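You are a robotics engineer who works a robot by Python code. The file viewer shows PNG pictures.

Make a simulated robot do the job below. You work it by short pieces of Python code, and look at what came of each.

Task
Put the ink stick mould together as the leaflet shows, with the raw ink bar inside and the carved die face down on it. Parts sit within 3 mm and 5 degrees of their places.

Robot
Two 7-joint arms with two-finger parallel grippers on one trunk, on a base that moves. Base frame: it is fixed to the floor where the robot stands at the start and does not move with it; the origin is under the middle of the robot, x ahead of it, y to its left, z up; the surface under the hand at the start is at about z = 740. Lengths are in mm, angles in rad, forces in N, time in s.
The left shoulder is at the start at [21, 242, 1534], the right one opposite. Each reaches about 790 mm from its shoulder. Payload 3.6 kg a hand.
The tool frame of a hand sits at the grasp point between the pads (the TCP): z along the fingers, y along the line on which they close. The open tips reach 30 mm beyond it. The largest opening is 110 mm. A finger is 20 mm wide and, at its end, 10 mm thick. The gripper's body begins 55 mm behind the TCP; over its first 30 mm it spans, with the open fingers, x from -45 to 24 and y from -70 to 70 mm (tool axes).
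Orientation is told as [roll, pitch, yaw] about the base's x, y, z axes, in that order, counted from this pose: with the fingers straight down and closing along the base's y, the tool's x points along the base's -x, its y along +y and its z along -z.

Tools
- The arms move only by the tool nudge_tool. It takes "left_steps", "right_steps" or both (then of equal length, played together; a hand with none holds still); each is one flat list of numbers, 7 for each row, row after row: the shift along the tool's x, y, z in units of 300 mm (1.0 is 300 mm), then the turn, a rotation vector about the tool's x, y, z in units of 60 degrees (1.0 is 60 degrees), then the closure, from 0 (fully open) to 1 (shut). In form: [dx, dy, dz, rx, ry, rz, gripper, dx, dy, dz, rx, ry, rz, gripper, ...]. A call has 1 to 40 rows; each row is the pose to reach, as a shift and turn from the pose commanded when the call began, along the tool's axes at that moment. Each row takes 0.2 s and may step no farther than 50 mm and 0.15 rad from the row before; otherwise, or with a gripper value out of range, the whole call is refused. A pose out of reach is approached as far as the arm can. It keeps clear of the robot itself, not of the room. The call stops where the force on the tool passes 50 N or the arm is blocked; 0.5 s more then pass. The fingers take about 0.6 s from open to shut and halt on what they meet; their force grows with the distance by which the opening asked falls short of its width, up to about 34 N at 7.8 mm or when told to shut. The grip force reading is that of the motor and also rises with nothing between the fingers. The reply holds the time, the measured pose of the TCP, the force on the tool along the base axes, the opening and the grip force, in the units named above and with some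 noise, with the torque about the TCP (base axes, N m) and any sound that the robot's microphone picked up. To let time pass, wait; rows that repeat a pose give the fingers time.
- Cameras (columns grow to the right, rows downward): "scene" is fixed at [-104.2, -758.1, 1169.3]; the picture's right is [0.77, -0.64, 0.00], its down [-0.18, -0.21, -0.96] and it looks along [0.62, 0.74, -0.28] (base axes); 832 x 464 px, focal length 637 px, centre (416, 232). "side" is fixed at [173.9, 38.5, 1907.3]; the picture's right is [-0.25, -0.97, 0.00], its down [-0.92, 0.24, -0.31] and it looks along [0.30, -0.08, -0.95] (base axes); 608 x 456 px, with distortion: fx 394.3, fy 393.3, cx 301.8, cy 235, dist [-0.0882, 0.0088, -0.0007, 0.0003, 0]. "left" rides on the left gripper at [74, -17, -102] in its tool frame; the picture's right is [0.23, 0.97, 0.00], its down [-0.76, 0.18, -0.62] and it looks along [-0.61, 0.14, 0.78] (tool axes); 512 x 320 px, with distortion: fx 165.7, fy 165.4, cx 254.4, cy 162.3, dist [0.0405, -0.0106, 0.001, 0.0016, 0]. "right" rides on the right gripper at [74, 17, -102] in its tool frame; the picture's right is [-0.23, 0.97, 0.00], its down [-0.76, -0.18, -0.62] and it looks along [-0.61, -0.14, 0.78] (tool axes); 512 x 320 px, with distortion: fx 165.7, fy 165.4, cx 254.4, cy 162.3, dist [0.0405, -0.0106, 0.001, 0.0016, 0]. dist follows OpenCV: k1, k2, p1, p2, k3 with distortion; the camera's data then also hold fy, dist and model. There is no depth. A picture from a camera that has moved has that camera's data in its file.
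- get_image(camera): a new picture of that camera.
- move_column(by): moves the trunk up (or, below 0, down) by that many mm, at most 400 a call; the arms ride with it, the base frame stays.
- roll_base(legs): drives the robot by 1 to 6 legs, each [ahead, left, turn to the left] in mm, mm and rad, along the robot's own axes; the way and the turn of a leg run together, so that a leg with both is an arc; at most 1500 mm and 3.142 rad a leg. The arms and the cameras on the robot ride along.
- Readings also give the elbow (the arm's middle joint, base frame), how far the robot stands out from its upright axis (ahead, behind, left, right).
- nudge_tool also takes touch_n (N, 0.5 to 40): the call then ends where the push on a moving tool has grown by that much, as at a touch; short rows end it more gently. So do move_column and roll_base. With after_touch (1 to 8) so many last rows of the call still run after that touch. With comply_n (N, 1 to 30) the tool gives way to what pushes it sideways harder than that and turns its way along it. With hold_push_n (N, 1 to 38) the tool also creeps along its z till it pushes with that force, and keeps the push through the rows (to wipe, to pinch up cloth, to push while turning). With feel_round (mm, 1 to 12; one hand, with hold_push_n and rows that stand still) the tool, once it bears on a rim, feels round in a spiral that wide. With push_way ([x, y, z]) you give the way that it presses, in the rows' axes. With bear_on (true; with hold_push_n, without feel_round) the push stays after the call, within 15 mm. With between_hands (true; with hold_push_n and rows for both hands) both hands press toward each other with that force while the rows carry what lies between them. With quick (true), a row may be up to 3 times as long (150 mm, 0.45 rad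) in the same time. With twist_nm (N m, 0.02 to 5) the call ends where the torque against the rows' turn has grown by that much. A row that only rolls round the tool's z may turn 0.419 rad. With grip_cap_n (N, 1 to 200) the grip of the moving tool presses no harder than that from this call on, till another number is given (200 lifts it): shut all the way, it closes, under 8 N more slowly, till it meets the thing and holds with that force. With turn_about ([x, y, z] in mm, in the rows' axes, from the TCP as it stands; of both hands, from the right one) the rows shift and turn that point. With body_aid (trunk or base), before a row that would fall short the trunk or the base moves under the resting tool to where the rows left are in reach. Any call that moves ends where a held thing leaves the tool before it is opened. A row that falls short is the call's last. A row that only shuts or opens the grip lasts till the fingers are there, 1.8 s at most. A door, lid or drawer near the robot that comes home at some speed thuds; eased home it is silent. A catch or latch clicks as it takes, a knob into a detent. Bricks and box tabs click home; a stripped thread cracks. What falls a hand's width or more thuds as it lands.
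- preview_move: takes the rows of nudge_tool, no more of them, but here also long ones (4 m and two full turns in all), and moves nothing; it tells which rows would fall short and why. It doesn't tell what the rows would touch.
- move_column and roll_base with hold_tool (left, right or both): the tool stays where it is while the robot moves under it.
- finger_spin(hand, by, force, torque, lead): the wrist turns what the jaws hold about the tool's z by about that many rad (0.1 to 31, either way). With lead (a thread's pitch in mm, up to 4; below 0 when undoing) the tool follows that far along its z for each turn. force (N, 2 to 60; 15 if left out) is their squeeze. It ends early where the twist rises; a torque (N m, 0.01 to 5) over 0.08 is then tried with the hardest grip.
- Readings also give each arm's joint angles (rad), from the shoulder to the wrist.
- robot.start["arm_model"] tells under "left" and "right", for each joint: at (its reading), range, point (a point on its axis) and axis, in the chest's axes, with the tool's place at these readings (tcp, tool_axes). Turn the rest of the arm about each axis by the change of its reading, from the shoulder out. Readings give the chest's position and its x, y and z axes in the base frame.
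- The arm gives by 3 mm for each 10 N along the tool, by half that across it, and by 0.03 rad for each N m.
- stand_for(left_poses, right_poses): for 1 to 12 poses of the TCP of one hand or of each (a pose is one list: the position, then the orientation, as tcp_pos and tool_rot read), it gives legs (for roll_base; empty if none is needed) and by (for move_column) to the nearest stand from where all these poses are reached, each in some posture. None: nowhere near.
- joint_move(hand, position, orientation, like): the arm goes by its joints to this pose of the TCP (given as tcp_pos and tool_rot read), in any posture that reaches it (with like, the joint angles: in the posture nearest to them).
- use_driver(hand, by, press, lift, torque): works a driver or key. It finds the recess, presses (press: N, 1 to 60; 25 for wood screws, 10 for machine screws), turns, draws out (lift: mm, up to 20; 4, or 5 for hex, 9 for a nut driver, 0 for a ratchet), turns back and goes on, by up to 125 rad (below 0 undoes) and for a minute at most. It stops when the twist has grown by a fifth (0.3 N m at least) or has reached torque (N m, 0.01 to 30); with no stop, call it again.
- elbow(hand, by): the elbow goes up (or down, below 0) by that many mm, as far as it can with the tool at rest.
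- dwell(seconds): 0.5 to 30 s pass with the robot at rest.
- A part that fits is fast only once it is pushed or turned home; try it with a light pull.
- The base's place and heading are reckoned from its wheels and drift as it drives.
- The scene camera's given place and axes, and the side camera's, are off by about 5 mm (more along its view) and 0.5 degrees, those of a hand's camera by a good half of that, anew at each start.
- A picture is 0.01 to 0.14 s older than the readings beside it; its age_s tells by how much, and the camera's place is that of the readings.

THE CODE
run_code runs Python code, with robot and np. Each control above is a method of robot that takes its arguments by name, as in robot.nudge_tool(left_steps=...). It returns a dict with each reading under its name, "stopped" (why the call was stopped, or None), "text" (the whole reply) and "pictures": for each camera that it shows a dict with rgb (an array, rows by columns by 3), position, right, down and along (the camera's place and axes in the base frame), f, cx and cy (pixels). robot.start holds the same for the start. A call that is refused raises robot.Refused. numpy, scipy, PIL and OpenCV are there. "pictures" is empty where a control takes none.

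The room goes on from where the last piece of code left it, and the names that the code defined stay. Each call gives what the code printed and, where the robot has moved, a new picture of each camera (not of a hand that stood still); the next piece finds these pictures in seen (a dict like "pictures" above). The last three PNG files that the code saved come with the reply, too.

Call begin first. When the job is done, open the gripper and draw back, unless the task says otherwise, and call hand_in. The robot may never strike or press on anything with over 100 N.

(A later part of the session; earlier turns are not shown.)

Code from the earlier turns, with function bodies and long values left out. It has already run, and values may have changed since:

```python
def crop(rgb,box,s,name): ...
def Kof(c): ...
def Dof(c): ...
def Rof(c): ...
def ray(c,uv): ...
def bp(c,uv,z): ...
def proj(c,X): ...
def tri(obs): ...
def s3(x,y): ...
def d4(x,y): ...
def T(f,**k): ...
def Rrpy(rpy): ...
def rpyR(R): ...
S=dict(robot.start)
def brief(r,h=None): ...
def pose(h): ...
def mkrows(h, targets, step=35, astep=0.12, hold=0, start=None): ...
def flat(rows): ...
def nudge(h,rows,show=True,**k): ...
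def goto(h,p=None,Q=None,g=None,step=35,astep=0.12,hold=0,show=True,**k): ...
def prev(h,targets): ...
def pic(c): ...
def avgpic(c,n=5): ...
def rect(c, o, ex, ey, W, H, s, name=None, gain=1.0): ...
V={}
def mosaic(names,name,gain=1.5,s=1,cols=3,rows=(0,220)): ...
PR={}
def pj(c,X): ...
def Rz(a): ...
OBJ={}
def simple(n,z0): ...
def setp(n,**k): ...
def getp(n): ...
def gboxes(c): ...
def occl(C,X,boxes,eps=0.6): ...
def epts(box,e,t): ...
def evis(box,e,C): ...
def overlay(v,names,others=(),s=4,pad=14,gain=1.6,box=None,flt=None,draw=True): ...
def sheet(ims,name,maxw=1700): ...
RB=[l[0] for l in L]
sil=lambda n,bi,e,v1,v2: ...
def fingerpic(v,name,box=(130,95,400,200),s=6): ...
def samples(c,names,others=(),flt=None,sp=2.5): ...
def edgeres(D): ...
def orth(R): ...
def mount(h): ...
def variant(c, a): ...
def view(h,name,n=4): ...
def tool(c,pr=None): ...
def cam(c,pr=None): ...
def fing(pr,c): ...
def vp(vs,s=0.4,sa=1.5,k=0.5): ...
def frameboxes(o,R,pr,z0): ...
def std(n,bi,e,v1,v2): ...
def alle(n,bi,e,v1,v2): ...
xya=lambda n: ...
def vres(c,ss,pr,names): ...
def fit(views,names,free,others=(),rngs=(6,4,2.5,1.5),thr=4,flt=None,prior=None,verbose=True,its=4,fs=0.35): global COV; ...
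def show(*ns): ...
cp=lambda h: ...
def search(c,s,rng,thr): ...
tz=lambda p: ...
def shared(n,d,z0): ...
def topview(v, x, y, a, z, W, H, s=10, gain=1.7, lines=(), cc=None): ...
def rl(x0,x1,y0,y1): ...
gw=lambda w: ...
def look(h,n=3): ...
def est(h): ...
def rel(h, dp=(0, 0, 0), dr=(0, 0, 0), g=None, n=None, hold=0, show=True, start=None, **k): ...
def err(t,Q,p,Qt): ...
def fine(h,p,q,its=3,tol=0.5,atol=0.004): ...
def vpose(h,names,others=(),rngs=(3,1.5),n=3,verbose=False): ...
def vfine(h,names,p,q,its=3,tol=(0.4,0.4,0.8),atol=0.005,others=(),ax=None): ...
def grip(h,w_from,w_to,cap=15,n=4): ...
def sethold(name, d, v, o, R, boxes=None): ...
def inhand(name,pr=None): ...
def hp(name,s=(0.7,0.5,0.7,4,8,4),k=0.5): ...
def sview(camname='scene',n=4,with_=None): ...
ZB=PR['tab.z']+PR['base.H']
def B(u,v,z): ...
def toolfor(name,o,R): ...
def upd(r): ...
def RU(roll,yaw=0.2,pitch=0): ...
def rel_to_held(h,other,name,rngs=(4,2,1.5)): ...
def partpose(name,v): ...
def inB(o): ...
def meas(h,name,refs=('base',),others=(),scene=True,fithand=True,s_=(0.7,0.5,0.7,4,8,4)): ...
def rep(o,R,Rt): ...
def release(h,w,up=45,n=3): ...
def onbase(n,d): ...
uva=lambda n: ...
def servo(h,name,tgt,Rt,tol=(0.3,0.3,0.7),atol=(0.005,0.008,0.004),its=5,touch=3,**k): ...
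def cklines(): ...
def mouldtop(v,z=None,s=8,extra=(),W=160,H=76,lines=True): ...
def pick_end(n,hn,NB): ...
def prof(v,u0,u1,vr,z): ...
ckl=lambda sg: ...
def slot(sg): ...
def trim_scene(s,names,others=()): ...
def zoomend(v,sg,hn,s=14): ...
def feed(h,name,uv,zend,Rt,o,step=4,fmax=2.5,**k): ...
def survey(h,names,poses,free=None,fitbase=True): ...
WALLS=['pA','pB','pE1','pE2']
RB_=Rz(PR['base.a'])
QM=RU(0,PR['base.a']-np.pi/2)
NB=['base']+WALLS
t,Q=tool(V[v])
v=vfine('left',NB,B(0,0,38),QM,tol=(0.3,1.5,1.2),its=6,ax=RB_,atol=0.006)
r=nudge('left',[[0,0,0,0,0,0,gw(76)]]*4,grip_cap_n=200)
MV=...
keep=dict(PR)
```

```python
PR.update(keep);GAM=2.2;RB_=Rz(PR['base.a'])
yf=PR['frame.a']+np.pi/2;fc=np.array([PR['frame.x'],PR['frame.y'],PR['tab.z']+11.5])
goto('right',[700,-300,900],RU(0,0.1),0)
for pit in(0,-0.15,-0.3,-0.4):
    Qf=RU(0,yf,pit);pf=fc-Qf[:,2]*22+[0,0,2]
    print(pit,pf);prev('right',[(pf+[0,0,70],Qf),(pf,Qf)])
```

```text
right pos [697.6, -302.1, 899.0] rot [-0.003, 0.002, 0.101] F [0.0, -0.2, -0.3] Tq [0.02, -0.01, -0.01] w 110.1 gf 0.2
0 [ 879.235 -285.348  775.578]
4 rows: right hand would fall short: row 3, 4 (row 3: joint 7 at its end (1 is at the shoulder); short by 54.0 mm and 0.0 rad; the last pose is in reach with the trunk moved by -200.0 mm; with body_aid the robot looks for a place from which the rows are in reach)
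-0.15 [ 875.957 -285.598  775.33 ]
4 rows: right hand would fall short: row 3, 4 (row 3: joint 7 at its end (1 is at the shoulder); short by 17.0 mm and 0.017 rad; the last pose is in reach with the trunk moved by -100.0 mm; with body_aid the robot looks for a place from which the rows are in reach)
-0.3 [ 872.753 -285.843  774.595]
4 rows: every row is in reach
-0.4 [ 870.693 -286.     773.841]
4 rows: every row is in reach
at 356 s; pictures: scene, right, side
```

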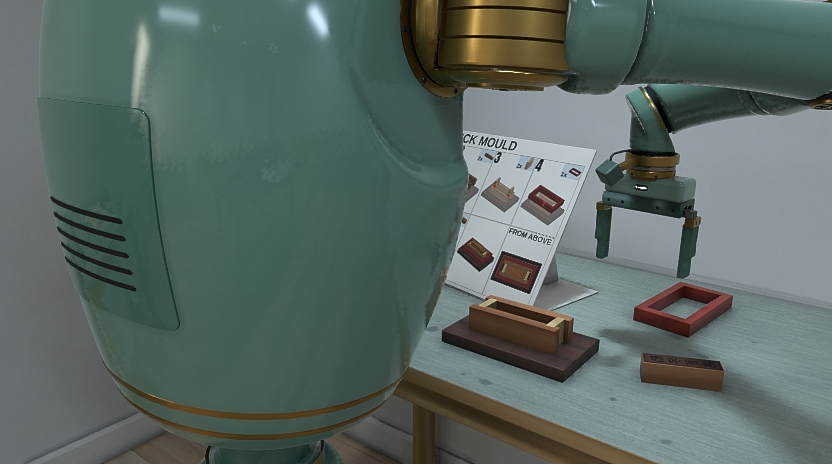

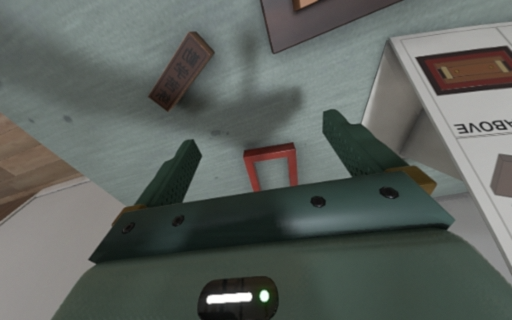

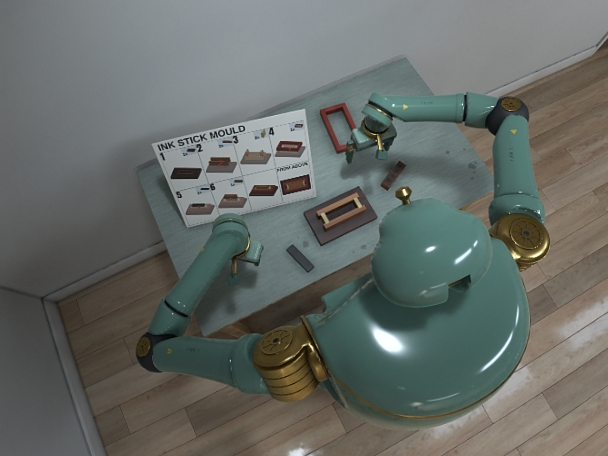

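```python
goto('left',[460,270,900],RU(0,-0.3))
Qf=RU(0,yf,-0.4);pf=fc-Qf[:,2]*22+[0,0,3]
goto('right',pf+[-15,0,75],Qf)
f1=look('right')
goto('right',pf+[0,0,35],Qf)
f2=look('right')
fit([f1,f2],['frame'],xya('frame'),rngs=(3,2,1.5),thr=5,flt=std,prior=vp([f1,f2]));show('frame')
yf=PR['frame.a']+np.pi/2;fc=np.array([PR['frame.x'],PR['frame.y'],PR['tab.z']+11.5]);Qf=RU(0,yf,-0.4);pf=fc-Qf[:,2]*22+[0,0,3]
v=vfine('right',['frame'],pf+[0,0,30],Qf,tol=(2,1,2),its=3,atol=0.008,ax=Rz(yf))
print(S['right_joint angles'])
sheet([overlay(v,['frame','fing'],s=5,flt=alle)],'a.png')
```

```text
left pos [458.5, 270.7, 900.4] rot [0.003, 0.0, -0.298] F [0.1, -0.2, -1.0] Tq [0.02, -0.01, -0.02] w 59.5 gf 0.2
right pos [854.4, -286.2, 849.0] rot [-0.001, -0.398, 0.079] F [0.2, 0.0, 0.6] Tq [-0.02, -0.02, -0.03] w 110.1 gf 0.0
right pos [872.4, -285.1, 811.1] rot [0.002, -0.401, 0.077] F [-0.7, -0.6, -0.7] Tq [-0.01, 0.02, -0.01] w 110.1 gf 0.1
resid {'v205': (427, 0.19), 'v206': (495, 0.28)}
frame {'x': (879.33, 0.292), 'y': (-284.92, 0.301), 'a': (-1.4973, 0.002), 'W': (92.17,), 'L': (170.88,), 'H': (23.14,), 'w': (64.47,), 'l': (141.94,)}
  err [-2.418 -0.695 -6.306] [ 0.71   2.386 -3.745]
  err [-0.492 -0.522 -0.537] [1.327 0.279 5.187]
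[1.372, 0.363, -1.665, 0.824, -2.243, 1.04, -2.642]
at 362 s; pictures: scene, right, left, side, a.png
```

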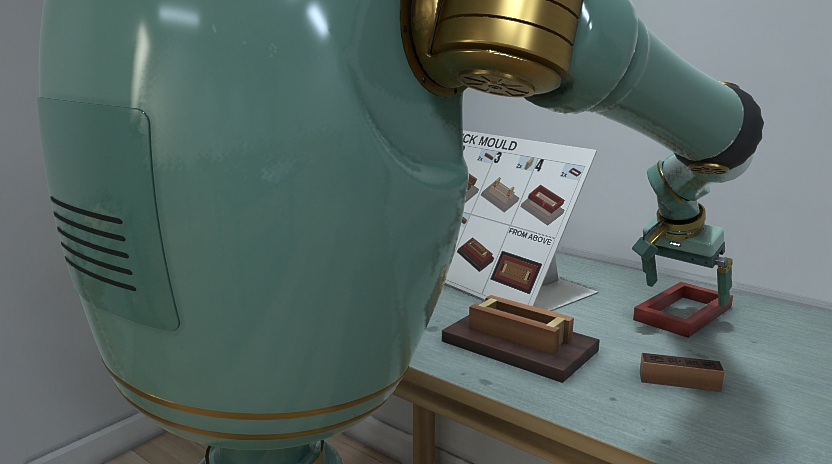

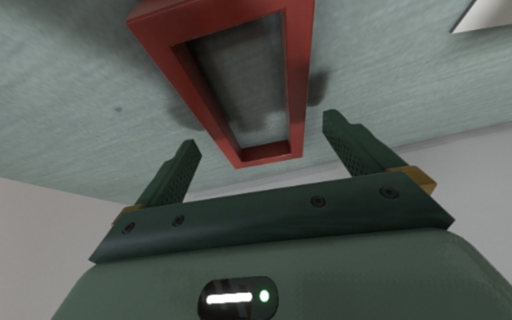

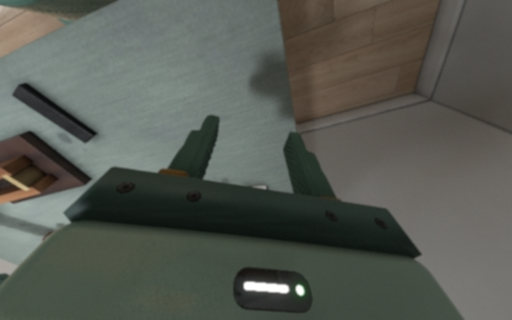

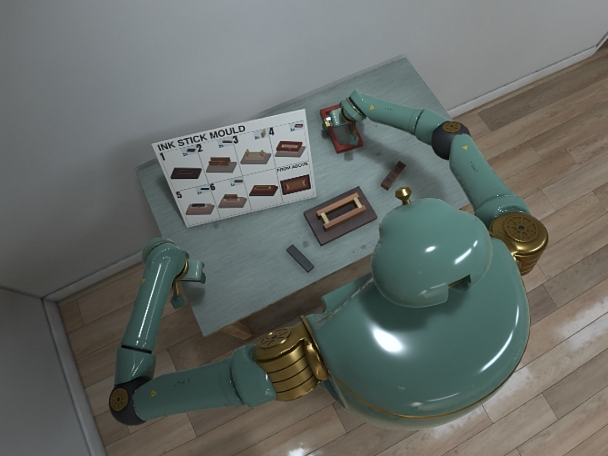

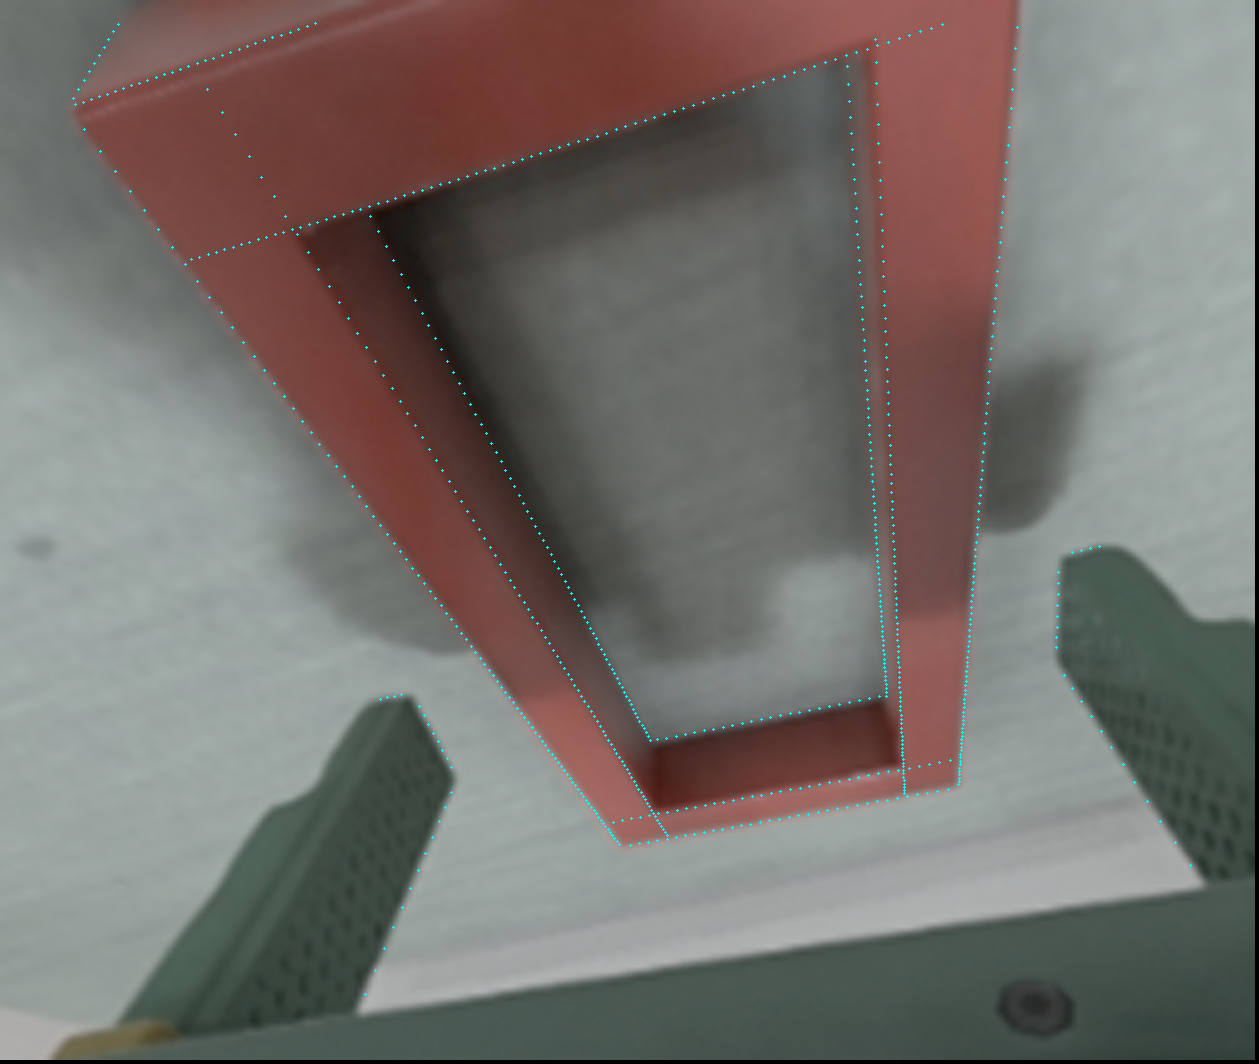

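```python
f3=v;t,Q=tool(V[v]);rel('right',pf+[0,0,1]-t,n=4,touch_n=4)
v=vfine('right',['frame'],pf,Qf,tol=(1.5,0.7,1),its=4,atol=0.008,ax=Rz(yf));f4=v
FV=['rf0','rf1','rf2','rd1',f1,f2,f3,f4]
keep=dict(PR)
for GAM in(1.0,2.2):
    fit(FV,['frame'],xya('frame')+['frame.'+k for k in'WLHwl'],rngs=(2,1.5),thr=5,flt=std,prior=vp(FV));show('frame')
fc=np.array([PR['frame.x'],PR['frame.y'],PR['tab.z']+PR['frame.H']/2])
sethold('frameH','frame',v,fc,Rz(PR['frame.a']),boxes=lambda o,R,pr:frameboxes(o,R,pr,-pr['frame.H']/2))
print(inhand('frameH'))
r=grip('right',106,95,cap=200);assert 88<r['right_gripper_width']<96
r=rel('right',(0,0,12),n=3); r=rel('right',(-20,0,40),n=4)
v=look('right');fit([v],['frameH'],[],rngs=(3,1.5),thr=4,flt=std,prior=hp('frameH'));show('frameH');print(inhand('frameH'))
sheet([overlay(v,['frameH','fing'],s=4,flt=alle)],'a.png')
```

```text
right pos [870.9, -285.9, 775.1] rot [0.0, -0.4, 0.07] F [-0.4, -0.4, 0.2] Tq [-0.02, 0.01, 0.02] w 110.1 gf 0.0
  err [ 0.141 -0.475 -1.069] [1.558 0.375 5.134]
  err [ 0.948  0.089 -0.357] [-2.774 -4.777 -0.152]
resid {'rf0': (339, 0.17), 'rf1': (485, 0.21), 'rf2': (368, 0.26), 'rd1': (161, 0.15), 'v205': (437, 0.21), 'v206': (502, 0.24), 'v208': (512, 0.18), 'v210': (485, 0.4)}
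frame {'x': (879.88, 0.218), 'y': (-284.98, 0.156), 'a': (-1.4959, 0.001), 'W': (92.3, 0.139), 'L': (171.83, 0.233), 'H': (22.33, 0.098), 'w': (64.28, 0.11), 'l': (141.99, 0.201)}
resid {'rf0': (338, 0.19), 'rf1': (470, 0.25), 'rf2': (367, 0.44), 'rd1': (156, 0.11), 'v205': (426, 0.17), 'v206': (491, 0.23), 'v208': (513, 0.2), 'v210': (481, 0.35)}
frame {'x': (879.42, 0.216), 'y': (-284.99, 0.156), 'a': (-1.4949, 0.001), 'W': (92.28, 0.136), 'L': (171.32, 0.227), 'H': (22.97, 0.096), 'w': (64.7, 0.109), 'l': (141.86, 0.198)}
(array([ 0.248,  0.014, 25.536]), array([[-0.003, -0.923, -0.384],
       [-1.   ,  0.002,  0.003],
       [-0.002,  0.384, -0.923]]))
right pos [869.1, -285.6, 774.1] rot [0.004, -0.393, 0.073] F [-0.3, 0.1, 0.3] Tq [-0.02, 0.0, 0.02] w 92.4 gf 34.1
right pos [869.8, -286.1, 786.3] rot [0.003, -0.392, 0.076] F [0.6, 0.0, -1.5] Tq [0.0, 0.05, 0.03] w 92.4 gf 33.9
right pos [848.6, -285.7, 827.6] rot [0.003, -0.392, 0.074] F [0.4, -0.4, -1.5] Tq [0.01, 0.01, 0.0] w 92.4 gf 34.1
resid {'v211': (504, 0.44)}
frameH {'x': (0.1881, 0.047), 'y': (-0.1771, 0.08), 'z': (0.2006, 0.121), 'rx': (0.4082, 2.897), 'ry': (-6.01, 1.35), 'rz': (0.474, 1.427)}
(array([ 0.437, -0.163, 25.736]), array([[-0.003, -0.926, -0.378],
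       [-1.   ,  0.002,  0.003],
       [-0.002,  0.378, -0.926]]))
at 370 s; pictures: scene, right, side, a.png
```

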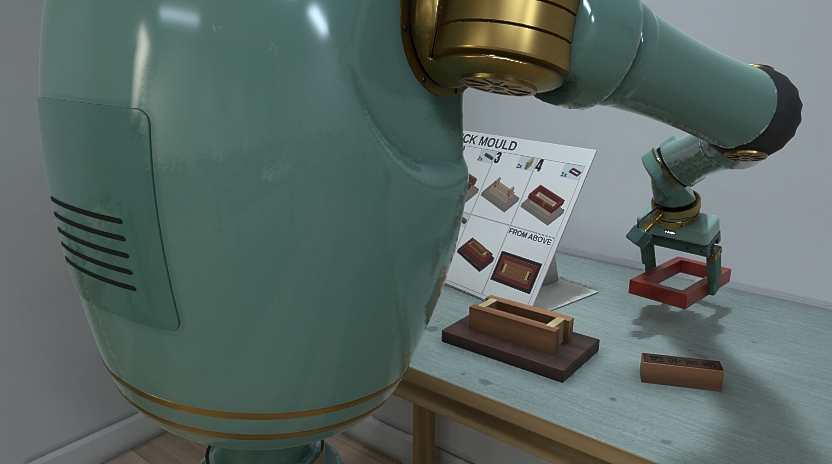

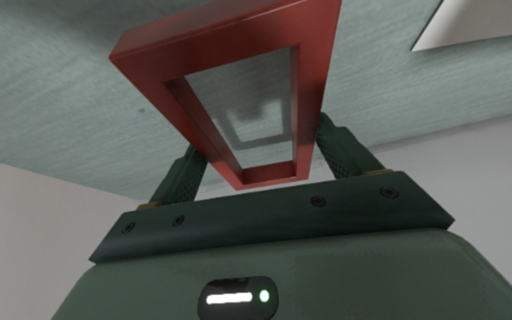

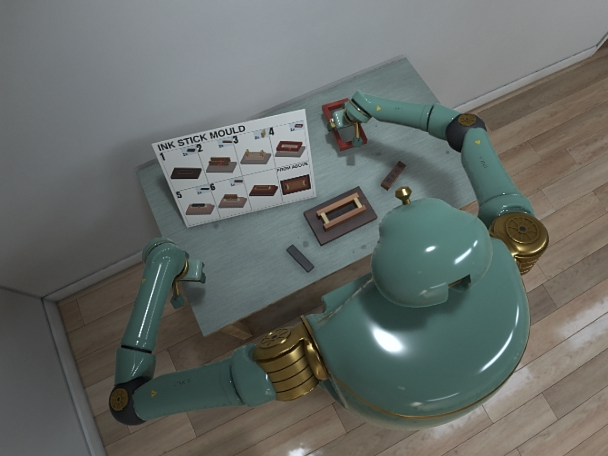

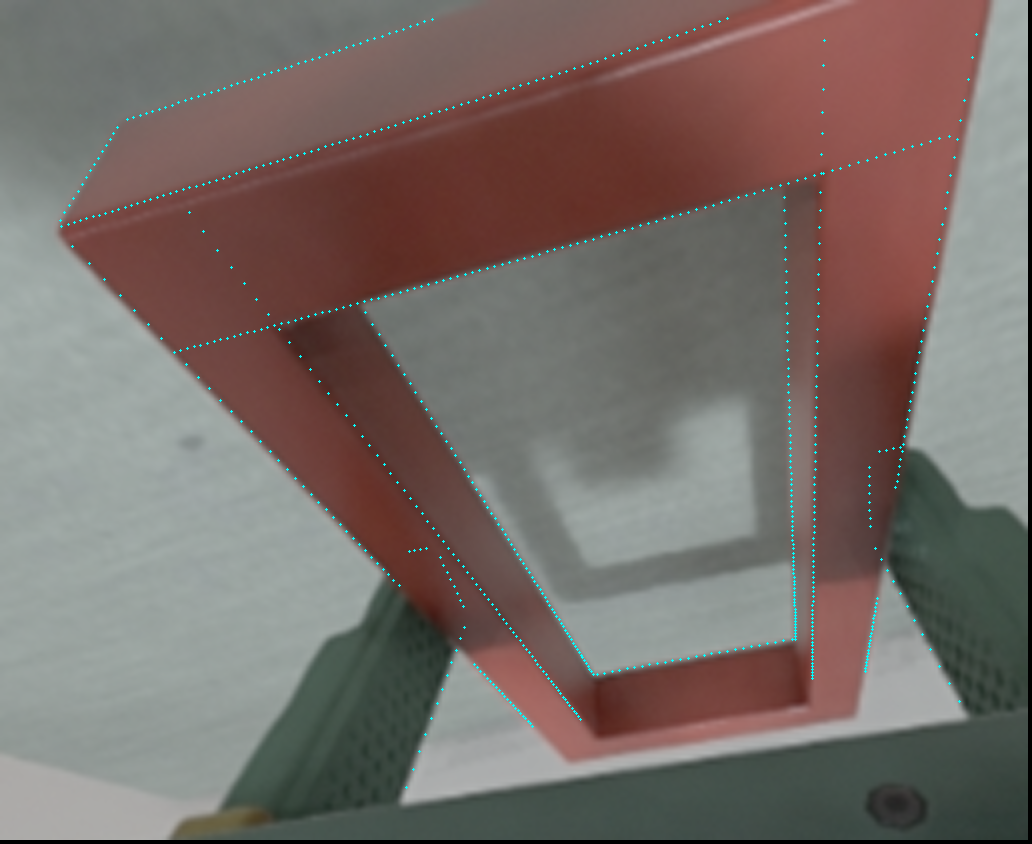

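```python
RAD={'frame':'frame.r','frameH':'frame.r','frameP':'frame.r','base':'base.r','die':'die.r','ink':'ink.r'}
for k in('frame.r','base.r','die.r','ink.r'): PR[k]=0.0
def eptsr(box,e,t,C,r):
    X=epts(box,e,t)
    if r==0: return X
    o,R,lo,hi=box;ax,s1,s2=e;a1,a2=[i for i in range(3) if i!=ax]
    d=(X-C)@R;n1=-d[:,a2];n2=d[:,a1];nn=np.hypot(n1,n2);n1=np.abs(n1/nn);n2=np.abs(n2/nn)
    g1=1 if s1 else -1;g2=1 if s2 else -1
    return X+r*((g1*(n1-1))[:,None]*R[:,a1]+(g2*(n2-1))[:,None]*R[:,a2])
def vres(c,ss,pr,names):
    cc=cam(c,pr);Bx={n:OBJ[n](pr,c) for n in names}
    X=np.vstack([eptsr(Bx[s['n']][s['bi']],s['e'],s['t'],cc['position'],pr[RAD[s['n']]] if s['n'] in RAD else 0) for s in ss])
    return ((pj(cc,X)-np.vstack([s['m'] for s in ss]))*np.vstack([s['nr'] for s in ss])).sum(1)
def std(n,bi,e,v1,v2):
    if v1==v2: return False
    if n.startswith('frame'):
        if bi<2: return e[0]==1 or (e[0]==2 and e[1]==bi)
        return e[0]==0
    return True
def alle(n,bi,e,v1,v2):
    if n.startswith('frame'):
        if bi<2: return e[0]==1 or (e[0]==2 and e[1]==bi)
        return e[0]==0
    return True
PR['frame.r']=1.0
for GAM in(1.0,2.2):
    fit(FV+['sinit'],['frame'],xya('frame')+['frame.'+k for k in'WLHwlr'],rngs=(2,1.5),thr=5,flt=std,prior=vp(FV));show('frame')
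```

```text
resid {'rf0': (224, 0.12), 'rf1': (317, 0.1), 'rf2': (231, 0.18), 'rd1': (109, 0.15), 'v205': (289, 0.15), 'v206': (342, 0.14), 'v208': (342, 0.11), 'v210': (315, 0.14), 'sinit': (156, 0.11)}
frame {'x': (879.62, 0.205), 'y': (-285.18, 0.12), 'a': (-1.4962, 0.001), 'W': (92.48, 0.16), 'L': (171.56, 0.219), 'H': (23.22, 0.188), 'w': (63.37, 0.178), 'l': (141.53, 0.287), 'r': (1.0945, 0.306)}
resid {'rf0': (224, 0.16), 'rf1': (313, 0.12), 'rf2': (225, 0.17), 'rd1': (107, 0.1), 'v205': (285, 0.14), 'v206': (328, 0.16), 'v208': (328, 0.12), 'v210': (311, 0.14), 'sinit': (155, 0.12)}
frame {'x': (879.37, 0.205), 'y': (-285.19, 0.122), 'a': (-1.4964, 0.001), 'W': (92.26, 0.159), 'L': (170.81, 0.217), 'H': (23.38, 0.189), 'w': (63.54, 0.181), 'l': (142.11, 0.288), 'r': (0.1981, 0.308)}
at 370 s; pictures: none, as the robot has not moved
```

```python
GAM=1.0
vhold=v
fit(FV+['sinit'],['frame'],xya('frame')+['frame.'+k for k in'WLHwlr'],rngs=(1.5,),thr=5,flt=std,prior=vp(FV))
fc=np.array([PR['frame.x'],PR['frame.y'],PR['tab.z']+PR['frame.H']/2])
sethold('frameH','frame',f4,fc,Rz(PR['frame.a']),boxes=lambda o,R,pr:frameboxes(o,R,pr,-pr['frame.H']/2))
fit([vhold],['frameH'],[],rngs=(2,1.5),thr=4,flt=std,prior=hp('frameH'));show('frameH')
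# base with rounding, from the early views
keep={k:PR[k] for k in xya('base')};setp('base',x=574.1,y=-191.0,a=0.2093,r=1.0)
fit(RB+['rb6','rb7','rb8','rd0','sinit'],['base'],xya('base')+['base.W','base.L','base.H','base.r'],rngs=(1.5,1.5),thr=5,flt=std,prior=vp(RB+['rb6','rb7','rb8','rd0']));show('base')
PR.update(keep)
PR['zb']=PR['tab.z']+PR['base.H'];print(PR['zb'],ZB)
s1=sview()
fit(MV,['base']+WALLS,xya('base')+[k for n in WALLS for k in uva(n)]+['ck.L','ck.W'],rngs=(1.5,1.5),thr=4,flt=std,prior=vp(MV,0.6,1.8));show('base','ck',*WALLS)
trim_scene(s1,['base']+WALLS+['die'])
```

```text
resid {'rf0': (224, 0.12), 'rf1': (316, 0.1), 'rf2': (228, 0.16), 'rd1': (118, 0.16), 'v205': (289, 0.15), 'v206': (342, 0.14), 'v208': (341, 0.12), 'v210': (317, 0.16), 'sinit': (155, 0.12)}
resid {'v211': (284, 0.1)}
frameH {'x': (0.2046, 0.055), 'y': (-0.097, 0.08), 'z': (-0.2564, 0.103), 'rx': (2.1521, 2.973), 'ry': (-0.3298, 1.378), 'rz': (0.2962, 1.531)}
resid {'rb0': (200, 0.07), 'rb1': (210, 0.06), 'rb2': (159, 0.1), 'rb3': (144, 0.07), 'rb4': (135, 0.13), 'rb5': (167, 0.1), 'rb6': (172, 0.05), 'rb7': (203, 0.07), 'rb8': (239, 0.09), 'rd0': (103, 0.09), 'sinit': (145, 0.08)}
base {'x': (574.13, 0.138), 'y': (-191.08, 0.129), 'a': (0.2092, 0.001), 'W': (119.53, 0.238), 'L': (199.58, 0.336), 'H': (19.53, 0.244), 'r': (1.2616, 0.49)}
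759.6081876042232 759.7442260566123
resid {'v200': (429, 0.11), 'v201': (499, 0.16), 'v202': (502, 0.14), 'v203': (342, 0.14), 'v204': (407, 0.15)}
base {'x': (573.4, 0.287), 'y': (-191.0, 0.292), 'a': (0.2103, 0.001), 'W': (119.53,), 'L': (199.58,), 'H': (19.53,), 'r': (1.2616,)}
ck {'W': (15.66, 0.065), 'L': (140.24, 0.127), 'H': (35.8,)}
pA {'u': (-22.38, 0.08), 'v': (0.0095, 0.092), 'a': (-0.0007, 0.001), 'z': (0.0,)}
pB {'u': (22.97, 0.089), 'v': (-0.0159, 0.104), 'a': (0.0003, 0.002), 'z': (0.0,)}
pE1 {'u': (0.0204, 0.137), 'v': (56.64, 0.091), 'a': (-1.5704, 0.006), 'z': (0.0,)}
pE2 {'u': (-0.0845, 0.14), 'v': (-56.89, 0.117), 'a': (-1.5754, 0.008), 'z': (0.0,)}
resid {'s212': (344, 0.14)}
at 370 s; pictures: none, as the robot has not moved
```

```python
PR['zb']=759.9;setp('ck',H=35.9);RB_=Rz(PR['base.a']);RF=RB_@Rz(np.pi)
ZF=PR['zb']-ZB+35.9+PR['frame.H']/2
tp,tQ=toolfor('frameH',B(0.3,0,ZF+22),RF);print(tp,rpyR(tQ))
prev('right',[([720,-330,860],None),([610,-330,865],tQ),(tp,tQ),(tp-[0,0,60],tQ)])
```

```text
[ 571.637 -181.922  852.504] [ 0.006 -0.396 -1.361]
10 rows: every row is in reach
at 370 s; pictures: scene, side
```

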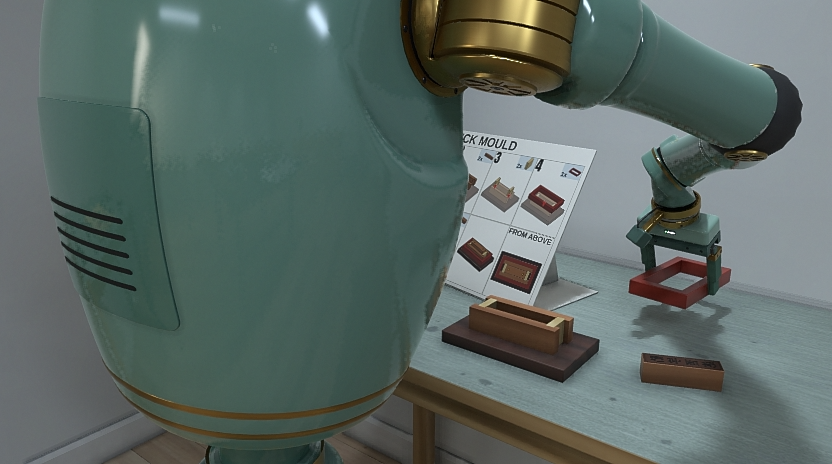

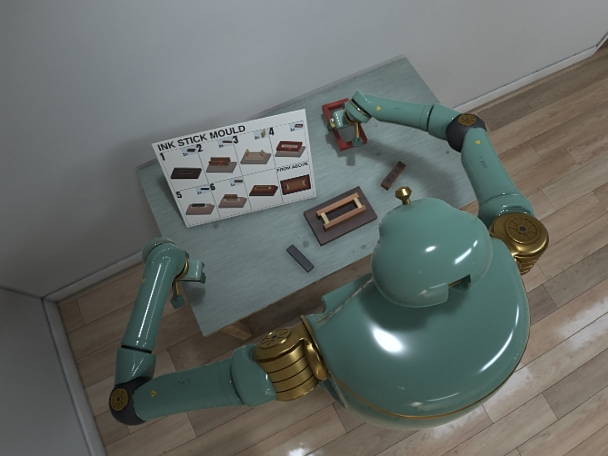

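```python
r=nudge('right',mkrows('right',[([720,-330,858],None,None),([610,-330,862],tQ,None)],step=20,astep=0.09));assert not r['stopped']
r=goto('right',tp+[0,0,4],tQ,step=18);assert not r['stopped']
K=dict(refs=['base']+WALLS,s_=(0.4,0.3,0.4,3,4,3))
vs,o,R=meas('right','frameH',**K);rep(o,R,RF);show('frameH',vs[0])
sheet([overlay(vs[0],['frameH','base']+WALLS,s=4,flt=alle),overlay(vs[1],['frameH','base']+WALLS,s=5,flt=alle)],'b.png',maxw=2000)
```

```text
right pos [609.5, -332.0, 860.1] rot [0.014, -0.392, -1.359] F [0.0, -0.3, -1.4] Tq [0.02, -0.01, -0.03] w 92.4 gf 33.7
right pos [575.8, -177.7, 854.4] rot [0.004, -0.398, -1.362] F [-0.1, -0.3, -1.0] Tq [0.02, 0.03, 0.0] w 92.4 gf 33.8
  at [ 5.224  2.618 73.451] tilt/yaw mrad [-3.184  1.376 -2.304]
frameH {'x': (0.2831, 0.048), 'y': (-0.1792, 0.07), 'z': (-0.2952, 0.077), 'rx': (0.7502, 1.962), 'ry': (-0.9897, 1.113), 'rz': (0.3763, 1.241)}
v213 {'p0': (0.5491, 0.183), 'p1': (0.073, 0.515), 'p2': (0.4602, 0.314), 'p3': (0.0976, 1.79), 'p4': (-0.4033, 1.74), 'p5': (0.3429, 1.476)}
at 378 s; pictures: scene, right, side, b.png
```

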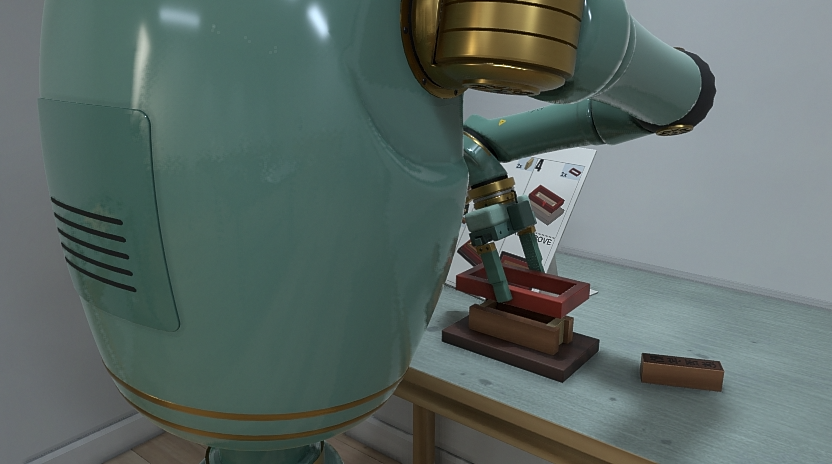

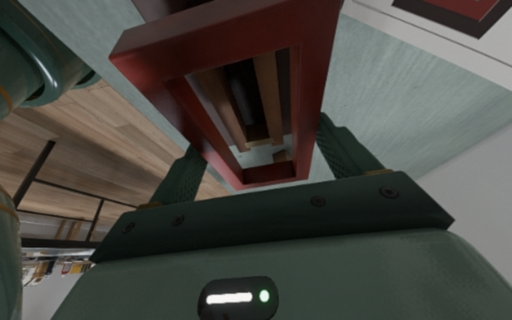

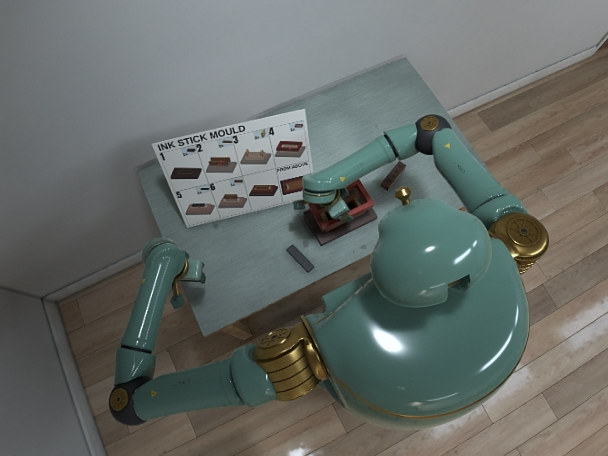

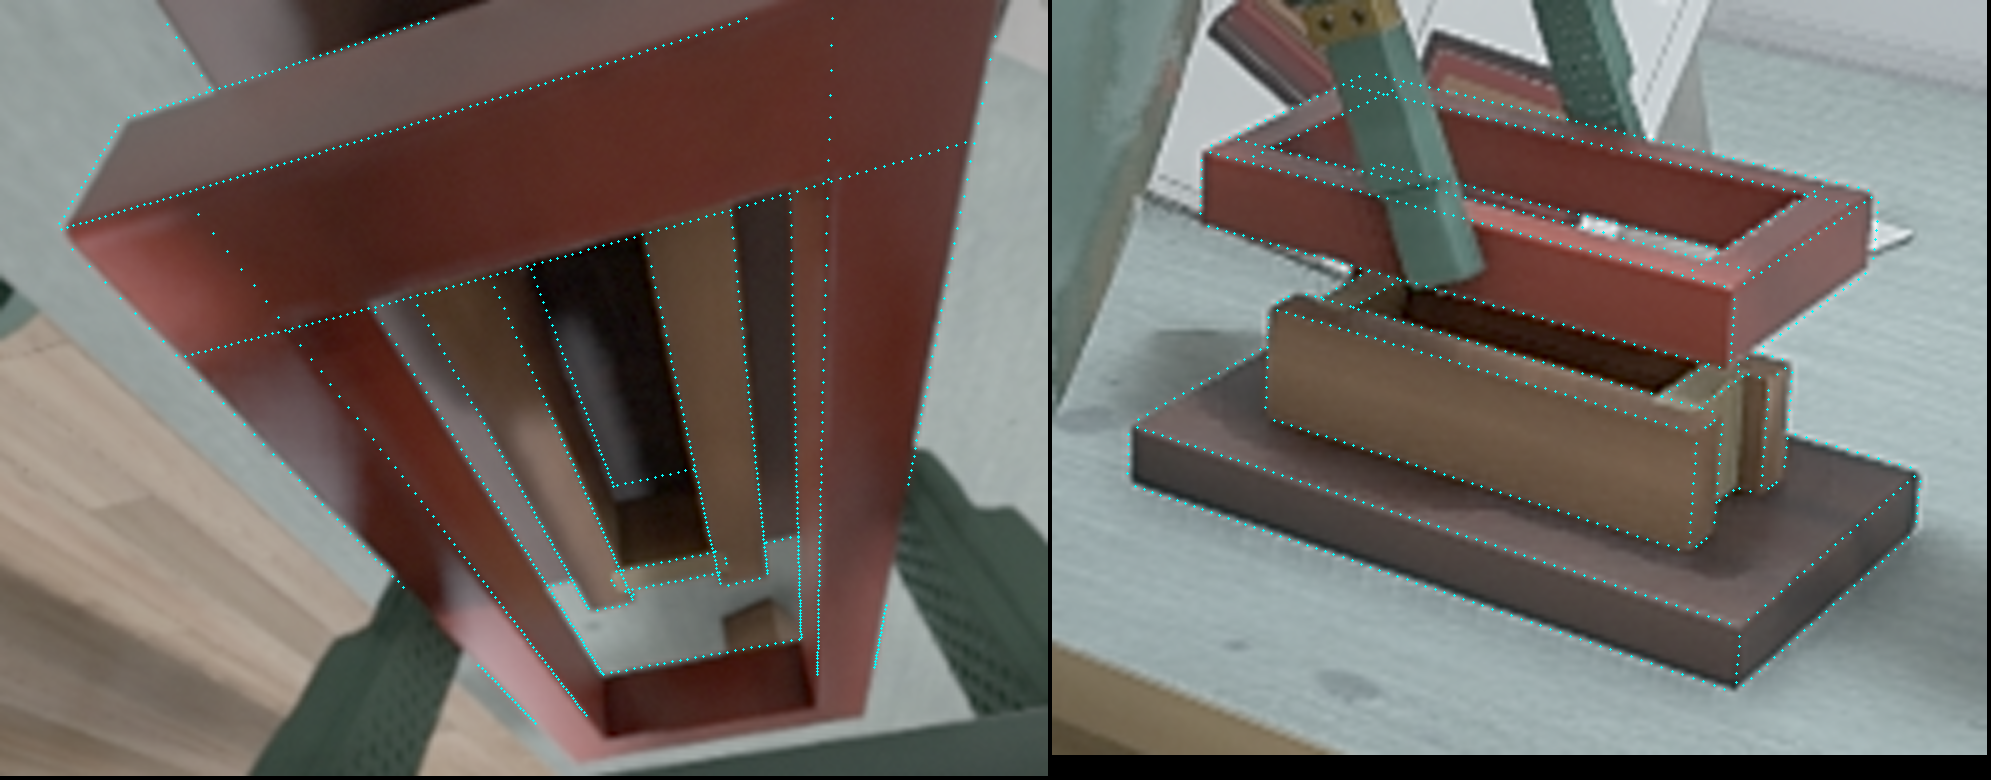

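```python
def meas(h,name,refs=('base',),others=('plate',),scene=True,fithand=True,s_=(0.7,0.5,0.7,4,8,4)):
    v=look(h);vs=[v]
    pri=vp([v],0.8,2)
    if scene:
        vs.append(sview(with_=v,n=4));pri.update({f'scene.c{j}':(PR[f'scene.c{j}'],1.0) for j in(3,4)})
    if fithand: pri.update(hp(name,s_))
    fit(vs,list(refs)+[name],[],others=others,rngs=(2.5,1.5),thr=4,flt=std,prior=pri,verbose=False,its=3)
    o,R=partpose(name,v)
    return vs,o,R
vs,o,R=servo('right','frameH',(0.3,0,ZF+7),RF,its=1,**K)
vs,o,R=servo('right','frameH',(0.3,0,ZF+1.8),RF,tol=(0.4,0.25,0.7),atol=(0.006,0.008,0.004),its=8,touch=None,**K)
print(ZF,S['right_mean force']);show(vs[0])
sheet([overlay(vs[0],['frameH','base']+WALLS,s=4,flt=alle),overlay(vs[1],['frameH','base']+WALLS,s=5,flt=alle)],'b.png',maxw=2000)
```

```text
at [ 5.228  2.562 73.457] tilt/yaw mrad [-3.418  1.516 -2.309]
  at [-1.168 -0.716 54.88 ] tilt/yaw mrad [-2.156 -0.153 -1.592]
  at [-1.123 -0.633 55.008] tilt/yaw mrad [-1.984 -0.26  -1.494]
  at [-0.148  1.277 49.622] tilt/yaw mrad [-5.553 -0.003 -2.235]
  at [-0.116  1.268 49.617] tilt/yaw mrad [-5.478 -0.181 -2.438]
  at [ 0.144 -1.749 49.506] tilt/yaw mrad [-2.355  0.753 -2.566]
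  at [-0.545  0.589 48.145] tilt/yaw mrad [-6.266 -1.157 -1.647]
  at [ 1.169  0.52  50.666] tilt/yaw mrad [ 2.284  2.192 -3.841]
  at [ 0.326 -0.943 49.739] tilt/yaw mrad [ 4.749  0.98  -2.301]
  at [ 0.124  1.734 50.002] tilt/yaw mrad [ 2.478  0.427 -3.035]
  at [-0.465 -1.953 48.945] tilt/yaw mrad [ 3.833 -1.318 -3.298]
47.685603563713954 [-0.02, 0.44, -1.6]
v235 {'p0': (0.9244, 0.122), 'p1': (0.5639, 0.281), 'p2': (-0.8203, 0.219), 'p3': (1.4039, 1.625), 'p4': (-0.4224, 1.637), 'p5': (-0.2236, 1.304)}
at 388 s; pictures: scene, right, side, b.png
```

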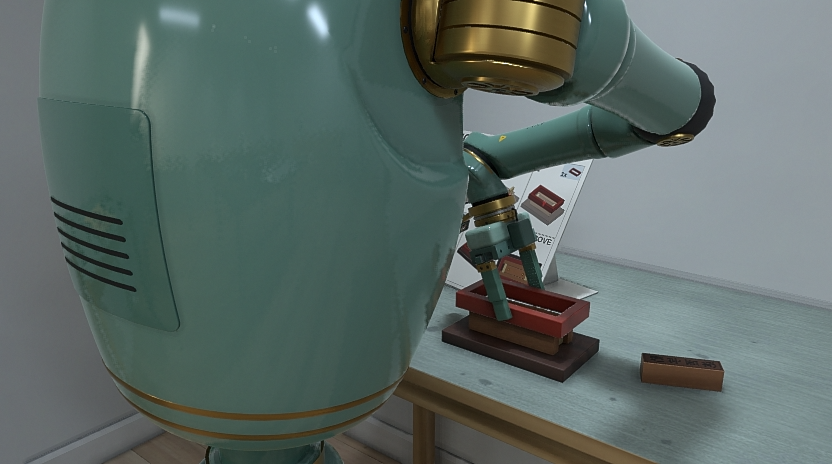

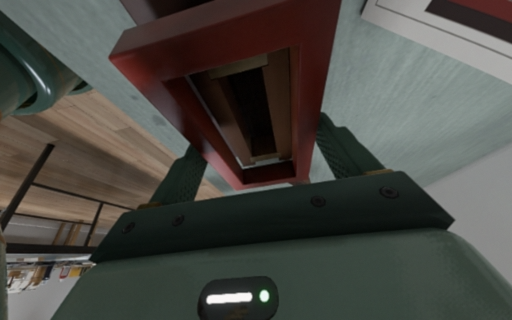

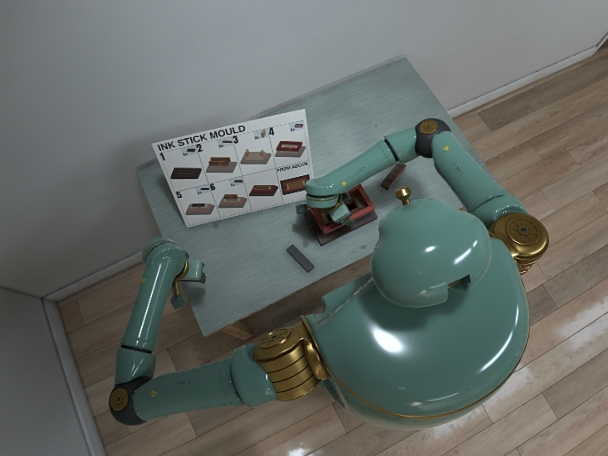

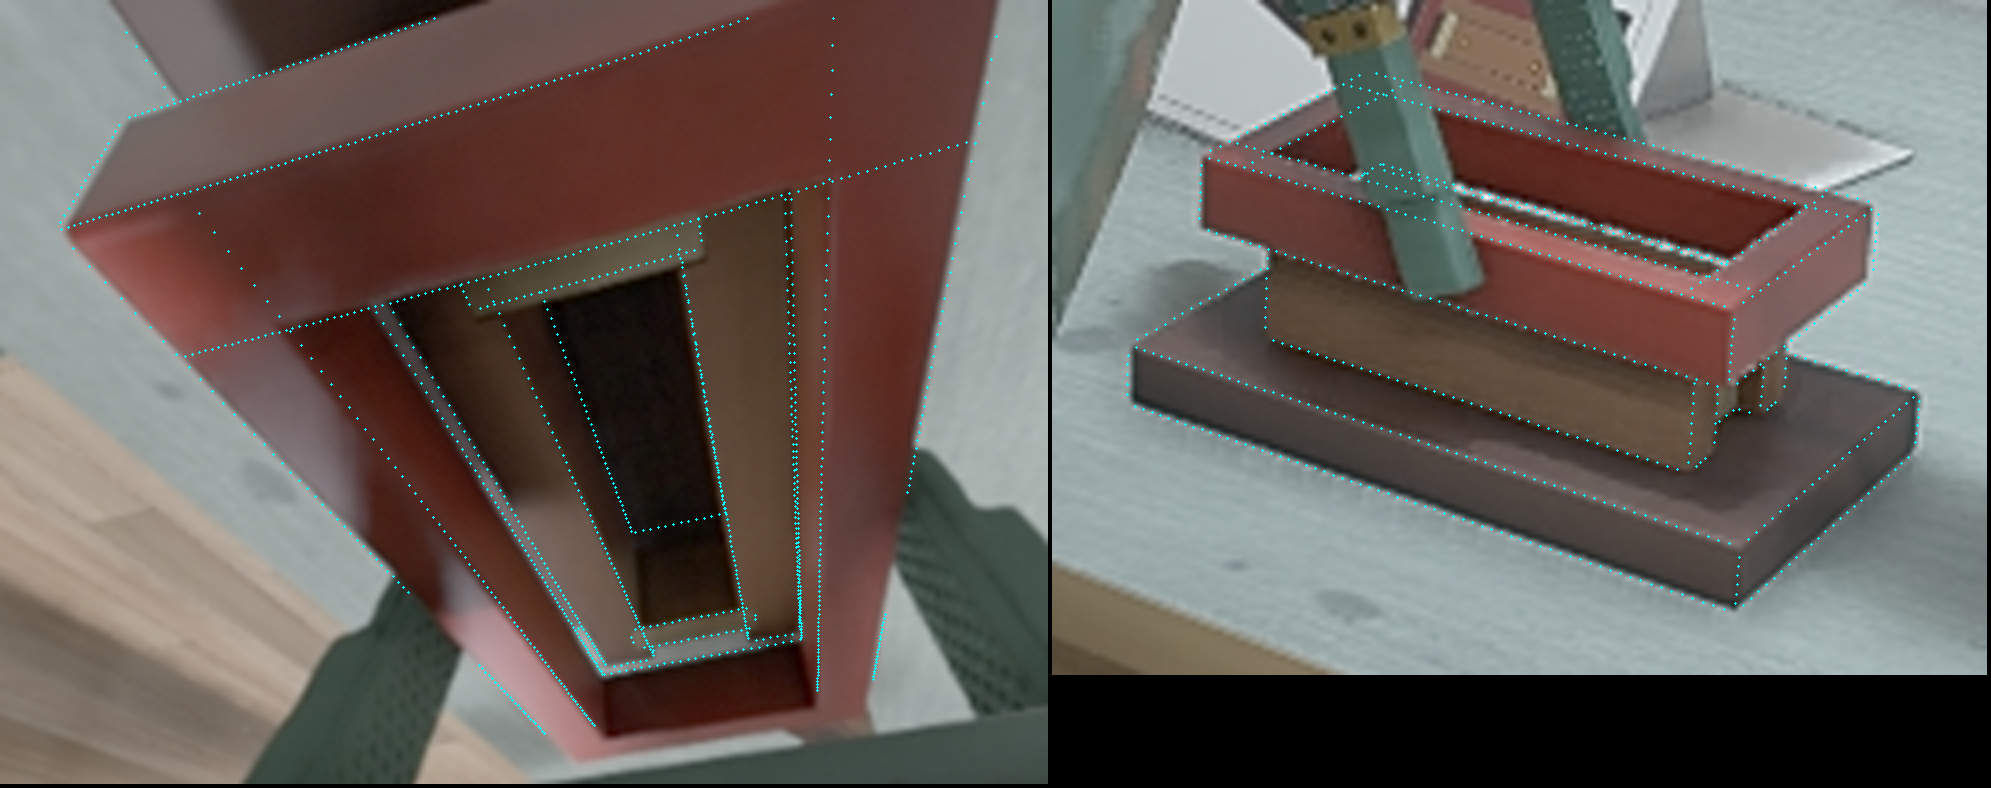

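```python
vprev=vs
r=rel('right',(0,0,6),n=2)
vs,o,R=meas('right','frameH',**K);rep(o,R,RF)
hv=[k for k in V if k.startswith('v') and int(k[1:])>=215 and V[k]['hand']=='right']
ims=[overlay(x,WALLS,others=['frameH','plate'],s=5,flt=alle,box=(175,35,320,110),gain=2.2) for x in [hv[1],hv[3],hv[6],vprev[0],vs[0]]]
ims.append(overlay(vs[1],['frameH','base']+WALLS,s=4,flt=alle,box=(440,280,605,385)))
sheet(ims,'b.png',maxw=1500)
```

```text
right pos [570.1, -183.9, 837.1] rot [0.002, -0.39, -1.363] F [-0.8, -0.3, -0.9] Tq [0.02, -0.01, 0.0] w 92.4 gf 34.0
  at [-0.337 -0.755 54.636] tilt/yaw mrad [ 3.802 -0.023 -4.062]
at 390 s; pictures: scene, right, side, b.png
```

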